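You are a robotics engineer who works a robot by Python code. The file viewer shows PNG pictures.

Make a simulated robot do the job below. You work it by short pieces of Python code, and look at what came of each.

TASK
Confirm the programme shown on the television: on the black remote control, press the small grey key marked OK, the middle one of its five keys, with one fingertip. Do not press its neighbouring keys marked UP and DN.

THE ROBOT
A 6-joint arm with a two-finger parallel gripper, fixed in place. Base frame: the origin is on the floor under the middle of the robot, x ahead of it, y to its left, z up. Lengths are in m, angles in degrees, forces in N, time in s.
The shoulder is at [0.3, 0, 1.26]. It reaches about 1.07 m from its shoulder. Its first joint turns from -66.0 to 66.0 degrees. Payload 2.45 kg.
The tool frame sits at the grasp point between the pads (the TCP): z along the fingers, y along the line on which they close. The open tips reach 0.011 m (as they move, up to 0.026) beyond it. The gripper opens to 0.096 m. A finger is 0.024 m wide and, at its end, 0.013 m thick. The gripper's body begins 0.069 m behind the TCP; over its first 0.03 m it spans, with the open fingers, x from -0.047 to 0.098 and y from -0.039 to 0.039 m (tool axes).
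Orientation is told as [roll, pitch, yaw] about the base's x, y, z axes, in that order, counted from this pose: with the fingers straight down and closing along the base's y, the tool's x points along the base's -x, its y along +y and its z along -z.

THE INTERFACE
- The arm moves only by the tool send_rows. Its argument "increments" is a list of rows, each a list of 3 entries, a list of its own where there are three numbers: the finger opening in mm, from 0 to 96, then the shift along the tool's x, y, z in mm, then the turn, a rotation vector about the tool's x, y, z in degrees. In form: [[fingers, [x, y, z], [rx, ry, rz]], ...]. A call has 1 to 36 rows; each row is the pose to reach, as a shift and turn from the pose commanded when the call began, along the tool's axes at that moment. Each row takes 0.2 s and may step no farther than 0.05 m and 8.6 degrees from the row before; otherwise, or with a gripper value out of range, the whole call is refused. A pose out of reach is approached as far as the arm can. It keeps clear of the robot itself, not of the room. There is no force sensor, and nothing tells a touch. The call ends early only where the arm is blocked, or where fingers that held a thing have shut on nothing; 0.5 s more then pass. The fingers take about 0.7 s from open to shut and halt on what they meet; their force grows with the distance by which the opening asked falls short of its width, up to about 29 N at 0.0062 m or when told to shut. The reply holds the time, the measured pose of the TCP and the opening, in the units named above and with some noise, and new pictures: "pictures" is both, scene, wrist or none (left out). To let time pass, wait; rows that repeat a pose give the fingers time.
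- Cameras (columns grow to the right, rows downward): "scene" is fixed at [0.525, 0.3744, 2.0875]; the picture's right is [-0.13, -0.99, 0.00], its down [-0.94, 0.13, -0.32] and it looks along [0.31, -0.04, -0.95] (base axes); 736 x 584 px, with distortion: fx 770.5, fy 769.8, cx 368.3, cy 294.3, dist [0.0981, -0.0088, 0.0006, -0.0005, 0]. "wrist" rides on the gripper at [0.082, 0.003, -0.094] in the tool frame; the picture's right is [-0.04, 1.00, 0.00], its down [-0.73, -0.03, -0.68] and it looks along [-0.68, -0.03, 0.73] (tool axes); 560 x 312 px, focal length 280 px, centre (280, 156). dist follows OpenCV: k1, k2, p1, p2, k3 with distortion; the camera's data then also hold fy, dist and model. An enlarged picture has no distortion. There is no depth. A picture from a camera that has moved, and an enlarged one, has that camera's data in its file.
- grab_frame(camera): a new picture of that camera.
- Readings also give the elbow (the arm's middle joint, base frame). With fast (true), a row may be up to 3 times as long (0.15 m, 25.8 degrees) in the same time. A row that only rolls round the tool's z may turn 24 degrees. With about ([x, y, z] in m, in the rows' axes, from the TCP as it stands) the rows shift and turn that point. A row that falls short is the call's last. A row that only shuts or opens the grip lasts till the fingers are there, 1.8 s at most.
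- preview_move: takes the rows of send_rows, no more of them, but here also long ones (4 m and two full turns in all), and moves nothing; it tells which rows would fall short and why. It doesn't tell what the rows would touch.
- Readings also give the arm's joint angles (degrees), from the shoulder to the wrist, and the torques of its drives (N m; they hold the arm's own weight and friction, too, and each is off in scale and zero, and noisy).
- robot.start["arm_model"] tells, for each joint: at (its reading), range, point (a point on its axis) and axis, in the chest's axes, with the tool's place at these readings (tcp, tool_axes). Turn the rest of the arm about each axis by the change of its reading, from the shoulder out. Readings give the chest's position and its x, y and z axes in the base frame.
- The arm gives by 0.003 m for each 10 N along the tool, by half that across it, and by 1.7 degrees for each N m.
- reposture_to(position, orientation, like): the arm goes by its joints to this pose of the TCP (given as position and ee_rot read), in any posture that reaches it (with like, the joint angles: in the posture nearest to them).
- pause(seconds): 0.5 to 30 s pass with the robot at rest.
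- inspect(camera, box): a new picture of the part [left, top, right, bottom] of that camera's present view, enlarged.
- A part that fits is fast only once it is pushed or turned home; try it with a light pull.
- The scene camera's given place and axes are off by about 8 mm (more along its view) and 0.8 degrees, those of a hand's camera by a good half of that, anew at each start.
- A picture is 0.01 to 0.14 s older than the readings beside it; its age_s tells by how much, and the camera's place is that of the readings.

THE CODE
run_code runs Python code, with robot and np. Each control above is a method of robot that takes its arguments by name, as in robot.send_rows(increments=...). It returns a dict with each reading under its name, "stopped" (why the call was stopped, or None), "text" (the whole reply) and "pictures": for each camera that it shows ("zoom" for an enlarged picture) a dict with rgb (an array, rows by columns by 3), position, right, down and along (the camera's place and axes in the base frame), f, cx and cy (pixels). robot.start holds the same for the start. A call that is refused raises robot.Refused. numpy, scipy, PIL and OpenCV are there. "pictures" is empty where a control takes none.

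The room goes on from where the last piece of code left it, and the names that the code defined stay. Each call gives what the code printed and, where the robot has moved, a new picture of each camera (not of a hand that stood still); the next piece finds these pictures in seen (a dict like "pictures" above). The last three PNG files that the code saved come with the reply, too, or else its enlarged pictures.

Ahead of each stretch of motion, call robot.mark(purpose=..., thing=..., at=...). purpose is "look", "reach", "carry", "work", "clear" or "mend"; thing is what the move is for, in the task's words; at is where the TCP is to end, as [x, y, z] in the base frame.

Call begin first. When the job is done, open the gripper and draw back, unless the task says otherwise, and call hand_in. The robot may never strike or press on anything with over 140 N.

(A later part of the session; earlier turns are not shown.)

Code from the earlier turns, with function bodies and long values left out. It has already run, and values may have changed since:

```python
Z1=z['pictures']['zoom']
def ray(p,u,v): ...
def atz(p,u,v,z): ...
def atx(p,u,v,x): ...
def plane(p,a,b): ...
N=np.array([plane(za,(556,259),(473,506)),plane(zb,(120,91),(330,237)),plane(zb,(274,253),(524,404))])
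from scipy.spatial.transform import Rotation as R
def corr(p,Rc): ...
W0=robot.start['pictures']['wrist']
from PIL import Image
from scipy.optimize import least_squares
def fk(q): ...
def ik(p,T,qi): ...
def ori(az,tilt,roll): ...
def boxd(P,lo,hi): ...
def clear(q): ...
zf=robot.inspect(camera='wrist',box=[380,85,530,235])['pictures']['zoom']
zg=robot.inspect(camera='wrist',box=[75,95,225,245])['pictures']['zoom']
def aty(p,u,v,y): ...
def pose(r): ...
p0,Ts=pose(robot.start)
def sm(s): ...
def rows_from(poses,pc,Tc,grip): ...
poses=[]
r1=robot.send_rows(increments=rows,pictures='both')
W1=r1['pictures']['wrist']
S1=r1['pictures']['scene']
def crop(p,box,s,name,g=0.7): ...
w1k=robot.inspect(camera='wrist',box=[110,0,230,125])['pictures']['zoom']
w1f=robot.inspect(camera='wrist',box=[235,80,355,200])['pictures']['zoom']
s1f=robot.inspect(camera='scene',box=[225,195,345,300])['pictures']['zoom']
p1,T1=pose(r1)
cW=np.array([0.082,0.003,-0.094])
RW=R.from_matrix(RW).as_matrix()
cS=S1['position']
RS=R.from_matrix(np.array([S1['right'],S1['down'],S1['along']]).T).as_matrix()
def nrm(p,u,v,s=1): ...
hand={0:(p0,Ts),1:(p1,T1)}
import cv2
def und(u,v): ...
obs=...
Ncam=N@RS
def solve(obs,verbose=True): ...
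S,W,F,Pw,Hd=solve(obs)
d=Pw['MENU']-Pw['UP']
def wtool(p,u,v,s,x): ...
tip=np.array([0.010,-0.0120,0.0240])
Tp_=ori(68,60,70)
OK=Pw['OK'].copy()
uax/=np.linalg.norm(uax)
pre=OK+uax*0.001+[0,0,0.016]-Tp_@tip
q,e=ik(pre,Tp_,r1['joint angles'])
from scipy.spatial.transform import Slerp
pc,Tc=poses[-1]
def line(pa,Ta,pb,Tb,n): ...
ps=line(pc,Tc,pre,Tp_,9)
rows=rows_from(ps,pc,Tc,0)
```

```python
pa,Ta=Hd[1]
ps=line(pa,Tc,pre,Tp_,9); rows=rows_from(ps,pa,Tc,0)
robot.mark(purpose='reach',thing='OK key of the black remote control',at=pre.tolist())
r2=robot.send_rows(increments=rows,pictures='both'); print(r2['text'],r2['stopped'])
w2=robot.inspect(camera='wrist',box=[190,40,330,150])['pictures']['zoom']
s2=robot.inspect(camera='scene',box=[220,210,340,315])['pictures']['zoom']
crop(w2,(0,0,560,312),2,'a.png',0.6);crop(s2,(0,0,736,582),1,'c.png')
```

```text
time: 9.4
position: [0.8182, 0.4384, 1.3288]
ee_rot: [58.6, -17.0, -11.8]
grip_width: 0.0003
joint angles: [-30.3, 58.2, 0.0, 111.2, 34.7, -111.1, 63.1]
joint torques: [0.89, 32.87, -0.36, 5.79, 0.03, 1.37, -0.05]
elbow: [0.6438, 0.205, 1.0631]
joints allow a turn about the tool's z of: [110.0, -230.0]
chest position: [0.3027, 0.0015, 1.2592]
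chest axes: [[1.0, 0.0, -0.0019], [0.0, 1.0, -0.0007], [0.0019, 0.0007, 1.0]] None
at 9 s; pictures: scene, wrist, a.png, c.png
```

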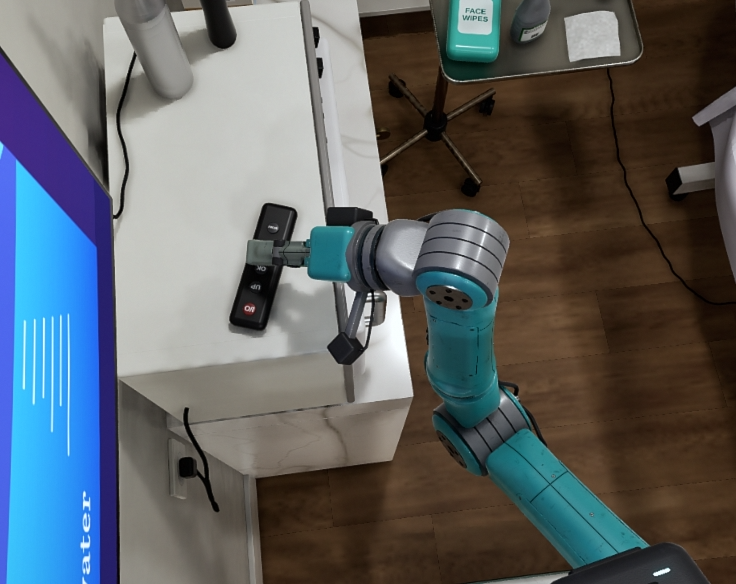

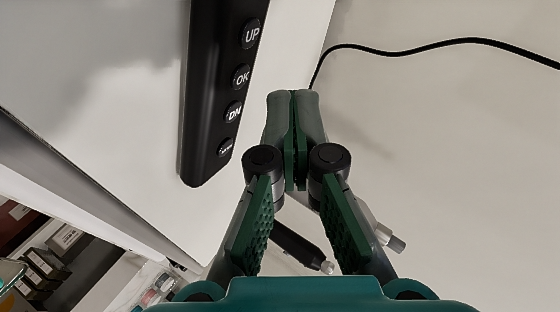

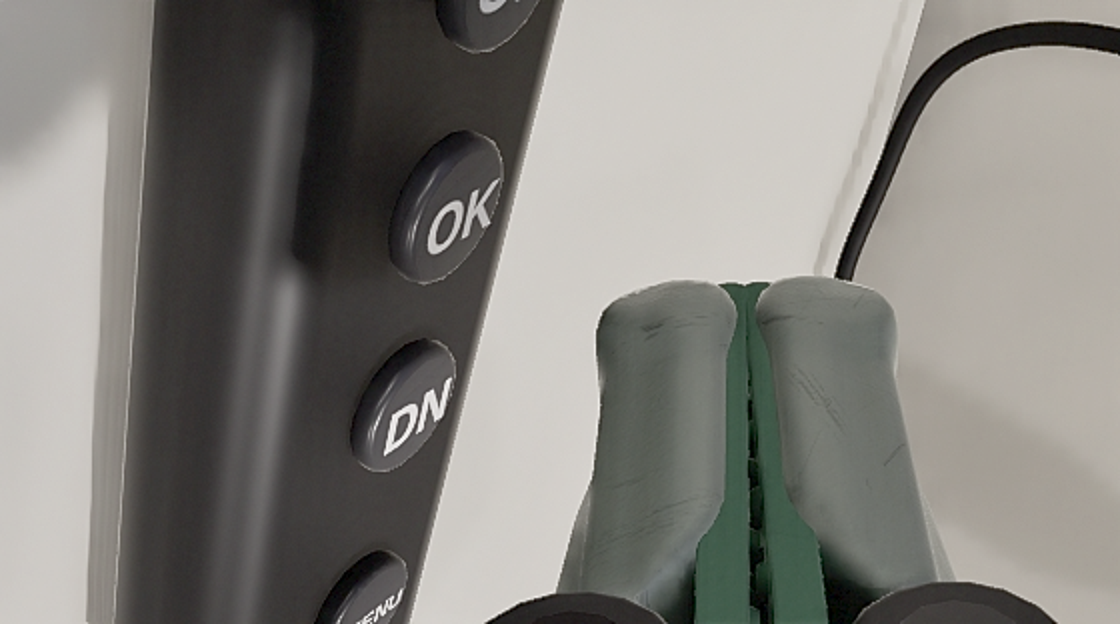

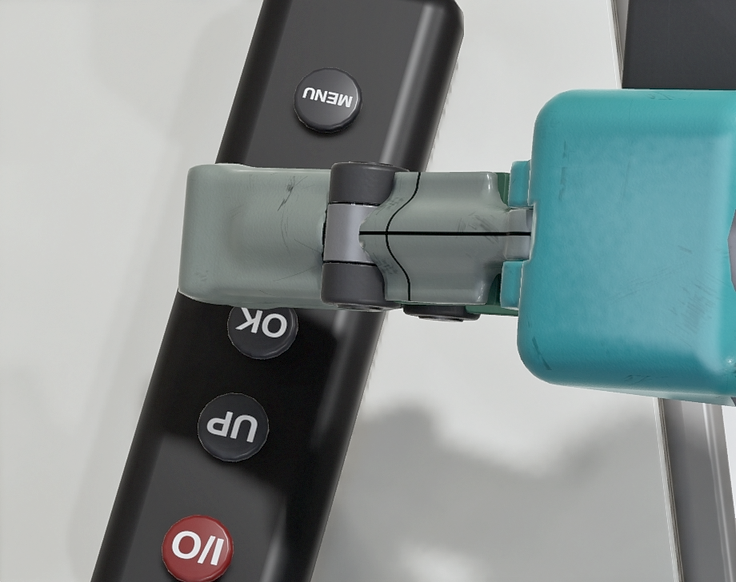

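```python
hand[2]=pose(r2)
obs2=obs+[('W',2,'OK',nrm(w2,461,213,2),0.002),('W',2,'DN',nrm(w2,417,412,2),0.002),('S',2,'kc+',nrm(s2,363,307),0.001),('S',2,'kc-',nrm(s2,442,319),0.001)]
S,W,F,Pw,Hd=solve(obs2); print({k:v.round(4) for k,v in Pw.items()})
pa,Ta=Hd[2]; OK=Pw['OK']; print('hand',pa,'tip-OK',(pa+Ta@tip-OK).round(4))
def projW(p,X,ph,Th,s=1):
    d=(Th@W[1]).T@(X-(ph+Th@W[0])); return (s*(d[0]/d[2]*p['f']+p['cx']),s*(d[1]/d[2]*p['f']+p['cy']))
def projS(p,X,s=1):
    d=S[1].T@(X-S[0]); return (s*(d[0]/d[2]*p['f']+p['cx']),s*(d[1]/d[2]*p['f']+p['cy']))
from PIL import ImageDraw
for nme,fn in (('a.png',lambda X:projW(w2,X,pa,Ta,2)),('c.png',lambda X:projS(s2,X))):
    im=Image.open(nme).convert('RGB'); dr=ImageDraw.Draw(im)
    for k in ('OK','DN','UP'):
        for dz,c in((0,'yellow'),(-0.003,'cyan')):
            dr.line([fn(Pw[k]+[.0063*np.cos(a),.0063*np.sin(a),dz]) for a in np.linspace(0,6.29,40)],fill=c)
    X=pa+Ta@tip; Y=X.copy(); Y[2]=OK[2]; dr.line([fn(X),fn(Y)],fill='red',width=2)
    dr.line([fn(pa+Ta@np.array(v)) for v in [(.012,-.0125,.01),(.012,-.0125,.0255),(-.012,-.0125,.0255),(-.012,.0125,.0255),(.012,.0125,.0255),(.012,-.0125,.0255)]],fill='magenta')
    im.save('o_'+nme)
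```

```text
scene [-0.0066  0.0043 -0.0035] [-0.28  0.47  0.4 ] wrist [-0.002  -0.0049  0.0006] [ 0.44 -0.2   0.07]
finger [ 0.0135  0.0121 -0.0215  0.0138  0.0121  0.0253  0.0115 -0.0172]
[('S', 0, 'MENU', [-0.3, -0.2]), ('S', 0, 'DN', [-0.2, -0.1]), ('S', 0, 'OK', [-0.1, -0.1]), ('S', 0, 'UP', [0.5, -0.0]), ('W', 1, 'MENU', [-0.4, 0.1]), ('W', 1, 'DN', [-0.1, 0.0]), ('W', 1, 'OK', [-0.3, -0.1]), ('W', 1, 'UP', [0.4, -0.3]), ('W', 1, 'kc-', [-0.5, 0.1]), ('W', 1, 'kc+', [-0.3, -0.3]), ('S', 1, 'kc+', [-0.1, -0.0]), ('S', 1, 'kc-', [0.1, 0.0]), ('W', 0, 'ko+', [1.1, -0.1]), ('W', 0, 'ko-', [2.2, 0.6]), ('W', 1, 'tc', [0.2, 0.3]), ('W', 0, 'to++', [-1.5, -0.0]), ('W', 0, 'to+-', [-0.3, -1.1]), ('W', 0, 'to-+', [0.6, 0.6]), ('W', 0, 'to--', [-0.9, -0.3]), ('W', 1, 'b+', [-0.3, 0.0]), ('W', 1, 'b-', [-0.4, 0.0]), ('S', 0, 'hub', [-0.2, 1.1]), ('W', 0, 'hub', [-0.6, 0.5]), ('W', 1, 'hub', [0.6, 0.0]), ('S', 0, 'wh', [-0.2, 0.4]), ('W', 0, 'wh', [-0.2, 0.4]), ('S', 0, 'wh2', [-0.1, 0.0]), ('W', 0, 'wh2', [-0.1, 0.0]), ('W', 2, 'OK', [0.1, 0.2]), ('W', 2, 'DN', [-0.1, -0.0]), ('S', 2, 'kc+', [-0.2, 0.4]), ('S', 2, 'kc-', [0.2, 0.2])]
sd OK [0.001  0.0011 0.0009]
{'MENU': array([0.8652, 0.4373, 1.2879]), 'DN': array([0.839 , 0.4469, 1.2879]), 'OK': array([0.8186, 0.4545, 1.2879]), 'UP': array([0.7979, 0.4617, 1.2879]), 'hub': array([1.6787, 0.0209, 0.0492]), 'wh': array([ 1.4874, -0.0653, -0.016 ]), 'wh2': array([ 1.7817, -0.1665, -0.0487])}
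hand [0.81853395 0.43829025 1.32898517] tip-OK [-0.     -0.0017  0.0164]
at 9 s; pictures: o_a.png, o_c.png
```

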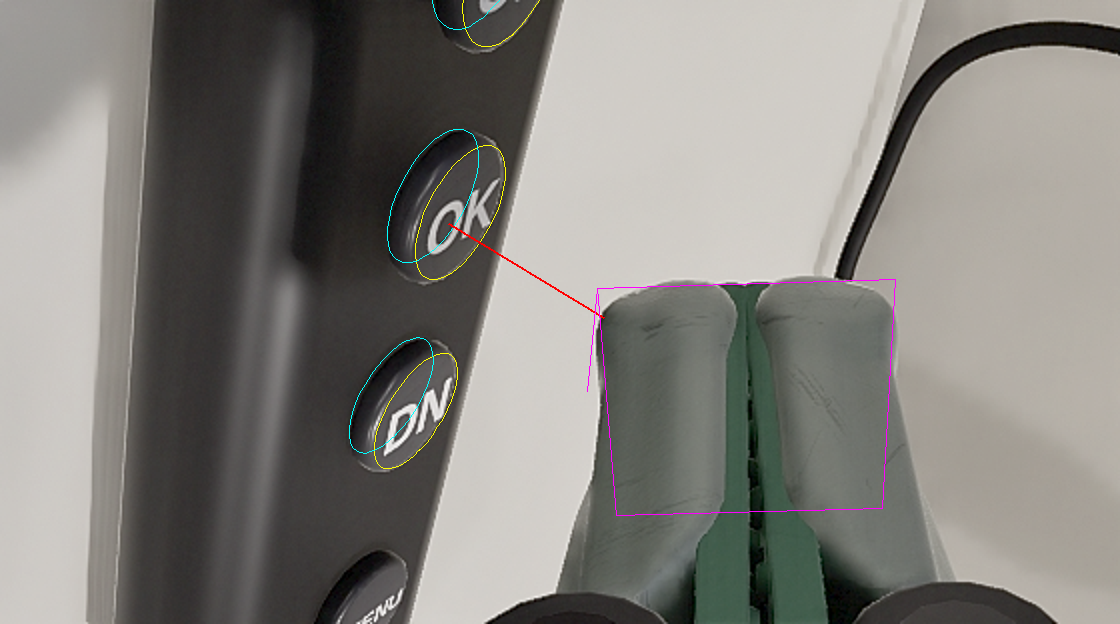

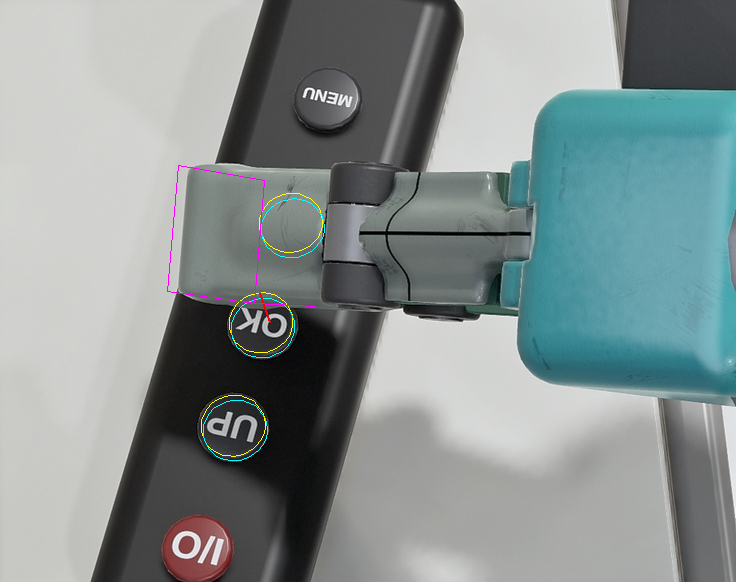

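```python
tv0=robot.grab_frame(camera='scene')['pictures']['scene']['rgb']
goal=OK+uax*0.002+[0,0,-0.004]-Ta@tip
ps=[(pa+(goal-pa)*s,Ta) for s in (0.12,0.35,0.58,0.76,0.88,0.96,1.0)]
robot.mark(purpose='work',thing='OK key of the black remote control',at=goal.tolist())
r3=robot.send_rows(increments=rows_from(ps,pa,Ta,0),pictures='both'); print(goal,r3['text'],r3['stopped'])
w3=robot.inspect(camera='wrist',box=[220,55,320,150])['pictures']['zoom']
s3=robot.inspect(camera='scene',box=[220,210,340,315])['pictures']['zoom']
crop(w3,(0,0,560,312),2,'a.png',0.55);crop(s3,(0,0,736,582),1,'c.png')
```

```text
[0.81669235 0.44067539 1.30857268] time: 11.1
position: [0.8133, 0.4419, 1.3081]
ee_rot: [58.7, -17.0, -11.8]
grip_width: 0.0003
joint angles: [-30.8, 55.7, 0.0, 112.4, 34.0, -110.0, 62.5]
joint torques: [0.71, 30.5, -0.24, 4.63, -0.03, 0.76, -0.1]
elbow: [0.6341, 0.1974, 1.0443]
joints allow a turn about the tool's z of: [110.0, -230.0]
chest position: [0.3025, 0.0013, 1.2593]
chest axes: [[1.0, 0.0, -0.0018], [0.0, 1.0, -0.0006], [0.0018, 0.0006, 1.0]] None
at 11 s; pictures: scene, wrist, a.png, c.png
```

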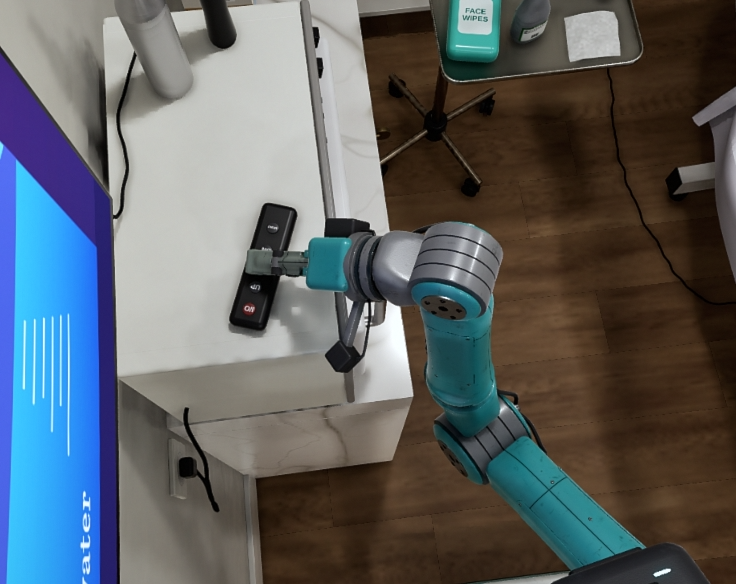

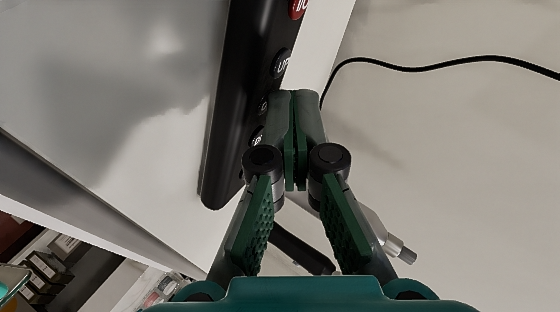

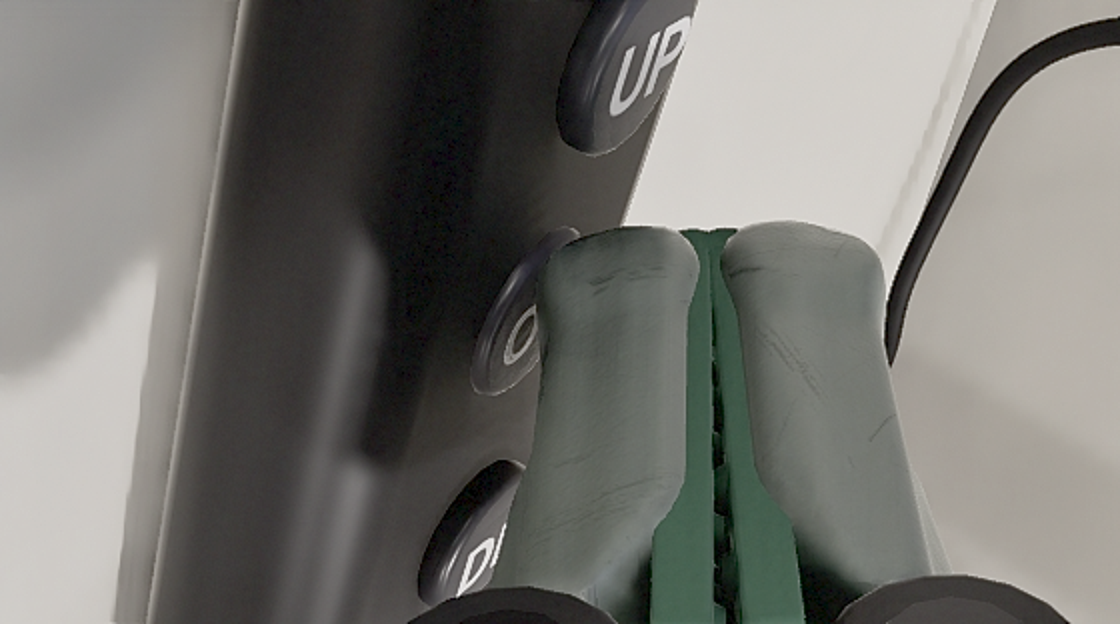

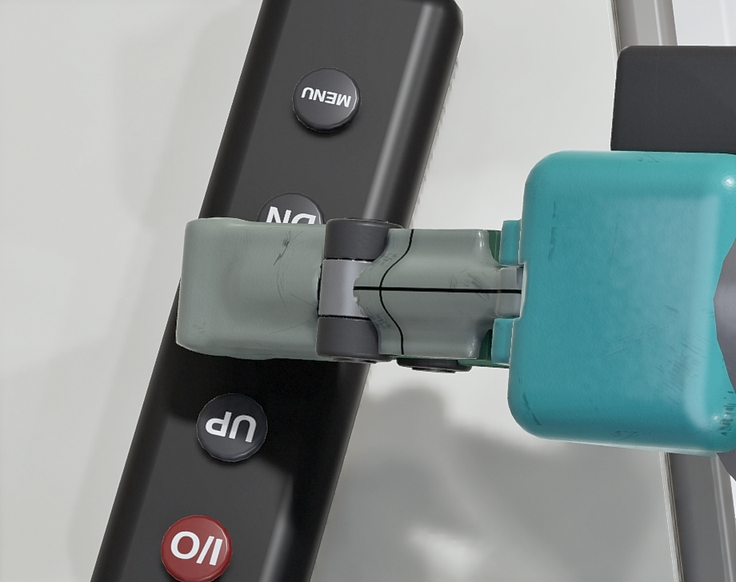

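```python
p3,T3=pose(r3); print('tip-OK',(p3+T3@tip-OK).round(4))
w3b=robot.inspect(camera='wrist',box=[215,40,325,155])['pictures']['zoom']
crop(w3b,(140,0,420,312),4,'a.png',0.5)
im=Image.open('a.png').convert('RGB'); dr=ImageDraw.Draw(im)
def fn(X):
    u,v=projW(w3b,X,p3,T3,4); return (u-560,v)
for k in ('OK','DN','UP'):
    for dz,c in((0,'yellow'),(-0.003,'cyan')):
        dr.line([fn(Pw[k]+[.0063*np.cos(a),.0063*np.sin(a),dz]) for a in np.linspace(0,6.29,40)],fill=c)
im.save('o_a.png')
tv1=r3['pictures']['scene']['rgb']; print(np.abs(tv1[100:580,0:100].astype(float)-tv0[100:580,0:100]).mean())
```

```text
tip-OK [-0.0053  0.0019 -0.0044]
0.7568819444444445
at 11 s; pictures: a.png, o_a.png
```

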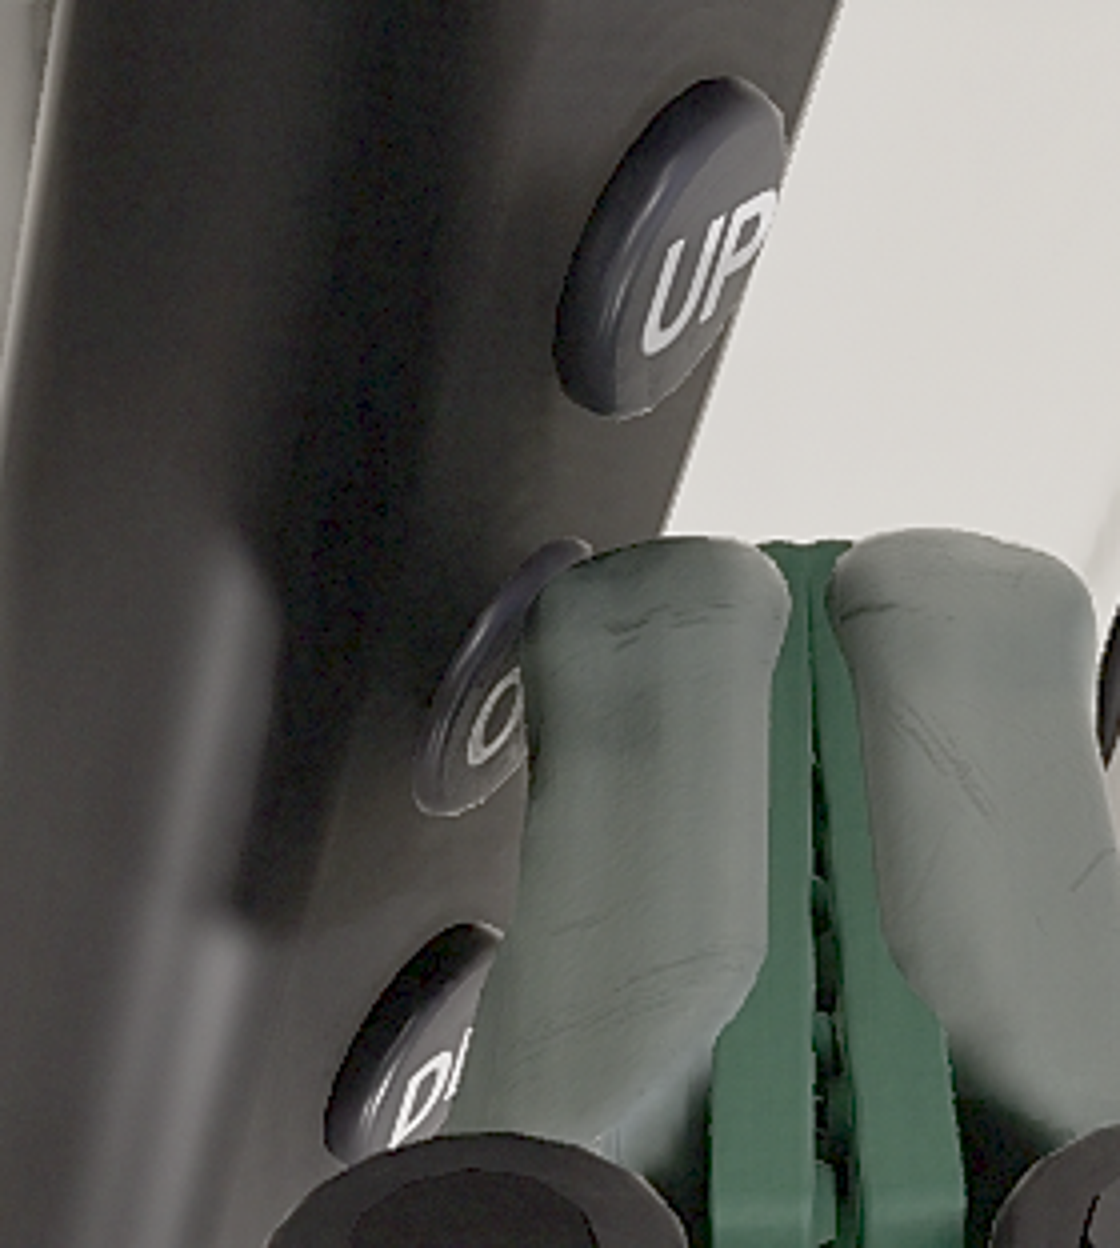

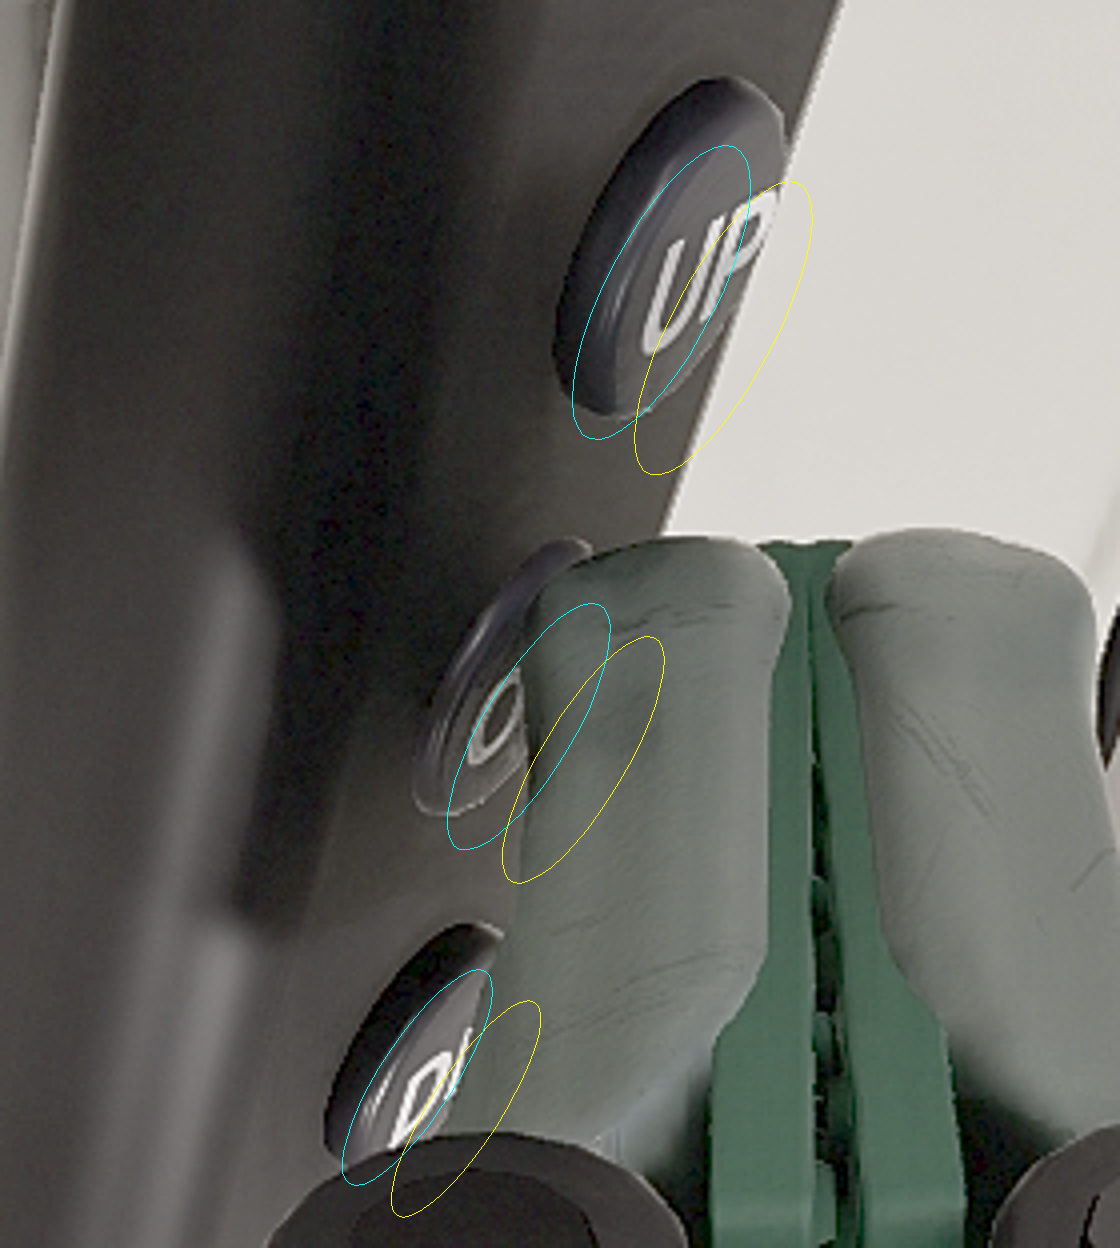

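```python
goal2=goal+[0,0,-0.0013]
robot.mark(purpose='work',thing='OK key of the black remote control',at=goal2.tolist())
r4=robot.send_rows(increments=rows_from([(goal2,Ta)],goal,Ta,0),pictures='both'); print(r4['text'],r4['stopped'])
w4=robot.inspect(camera='wrist',box=[215,40,325,155])['pictures']['zoom']
crop(w4,(140,0,420,312),4,'a4.png',0.5)
```

```text
time: 11.5
position: [0.8133, 0.4417, 1.3077]
ee_rot: [58.8, -17.0, -11.8]
grip_width: 0.0003
joint angles: [-30.7, 55.6, 0.0, 112.5, 34.0, -109.9, 62.5]
joint torques: [0.99, 27.84, -0.24, 4.46, 0.02, -0.29, -0.23]
elbow: [0.6352, 0.1982, 1.0436]
joints allow a turn about the tool's z of: [110.0, -230.0]
chest position: [0.3025, 0.0014, 1.2593]
chest axes: [[1.0, 0.0, -0.0018], [0.0, 1.0, -0.0006], [0.0018, 0.0006, 1.0]] None
at 12 s; pictures: scene, wrist, a4.png
```

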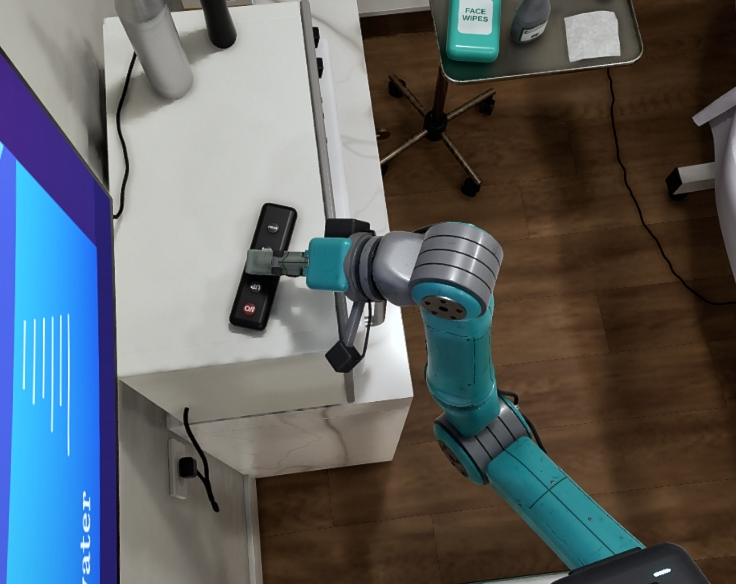

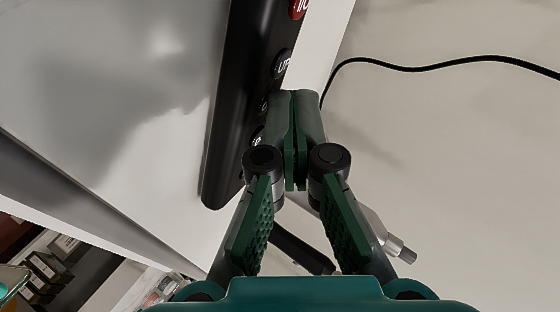

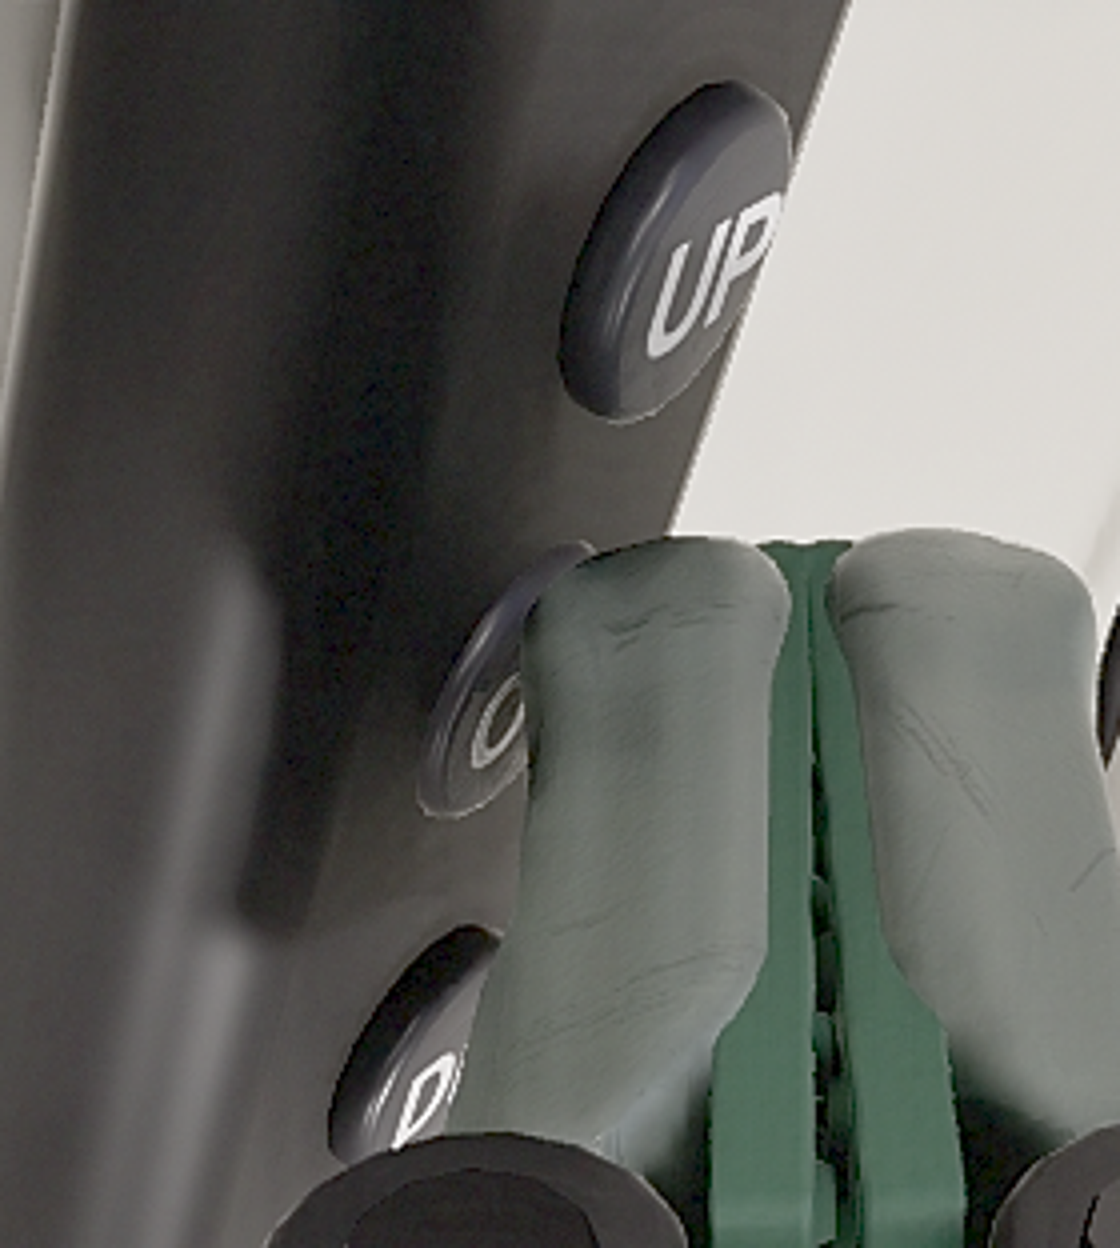

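```python
p4,T4=pose(r4); Te=ori(68,68,70); pe=p4+[-0.005,-0.03,0.15]
n=12; sl=Slerp([0,1],R.from_matrix([T4,Te])); ps=[]; gr=[]
for i in range(1,n+1):
    s=i/n; a=sm(s); b=sm((s-0.25)/0.75)
    p=p4+(pe-p4)*np.array([b,b,a]); ps.append((p,sl(a).as_matrix())); gr.append(96 if p[2]-p4[2]>0.085 else 0)
rows=rows_from(ps,p4,T4,gr); t=robot.preview_move(increments=rows)['text']; print(t)
if 'every row is in reach' in t:
    robot.mark(purpose='clear',thing='OK key of the black remote control',at=pe.tolist())
    r5=robot.send_rows(increments=rows,pictures='both'); print(r5['text'],r5['stopped'])
    robot.inspect(camera='scene',box=[200,190,330,340])
```

```text
every row is in reach
time: 14.2
position: [0.8108, 0.412, 1.4571]
ee_rot: [66.2, -18.8, -14.0]
grip_width: 0.0963
joint angles: [-27.3, 70.5, 0.0, 108.2, 40.1, -111.4, 68.5]
joint torques: [0.53, 32.43, 0.12, 3.63, -0.08, 1.46, -0.07]
elbow: [0.6848, 0.1968, 1.1491]
joints allow a turn about the tool's z of: [100.0, -240.0]
chest position: [0.3027, 0.0014, 1.2592]
chest axes: [[1.0, 0.0, -0.0019], [0.0, 1.0, -0.0007], [0.0019, 0.0007, 1.0]] None
at 14 s; pictures: scene, wrist, 041_zoom.png
```

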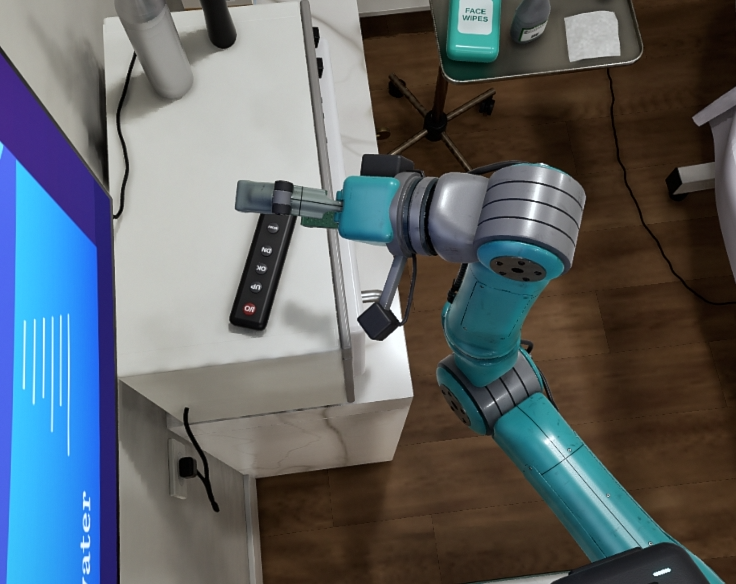

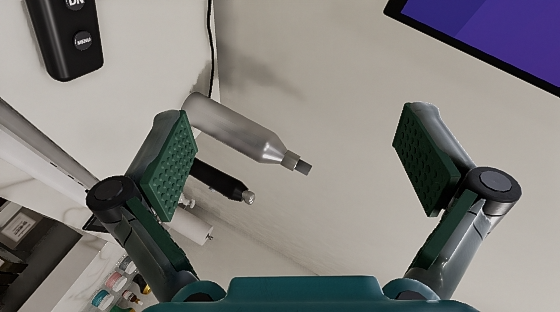

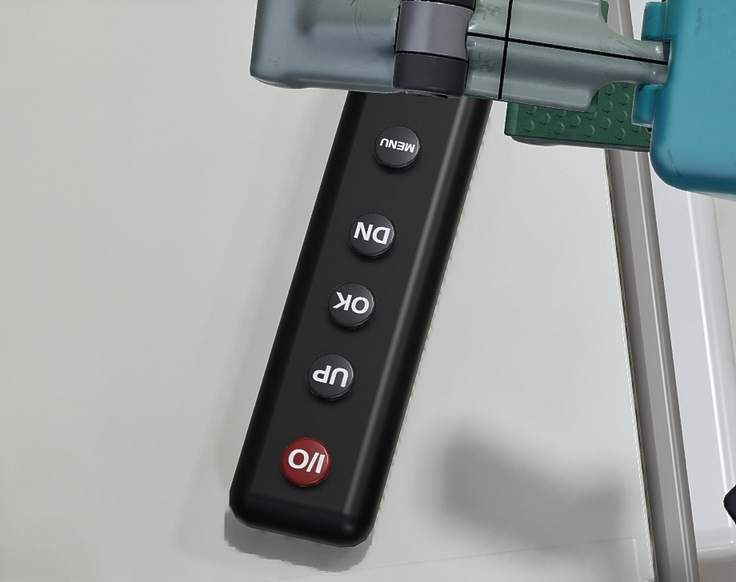

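Request:
hand_in()

```text
Handed in.
```

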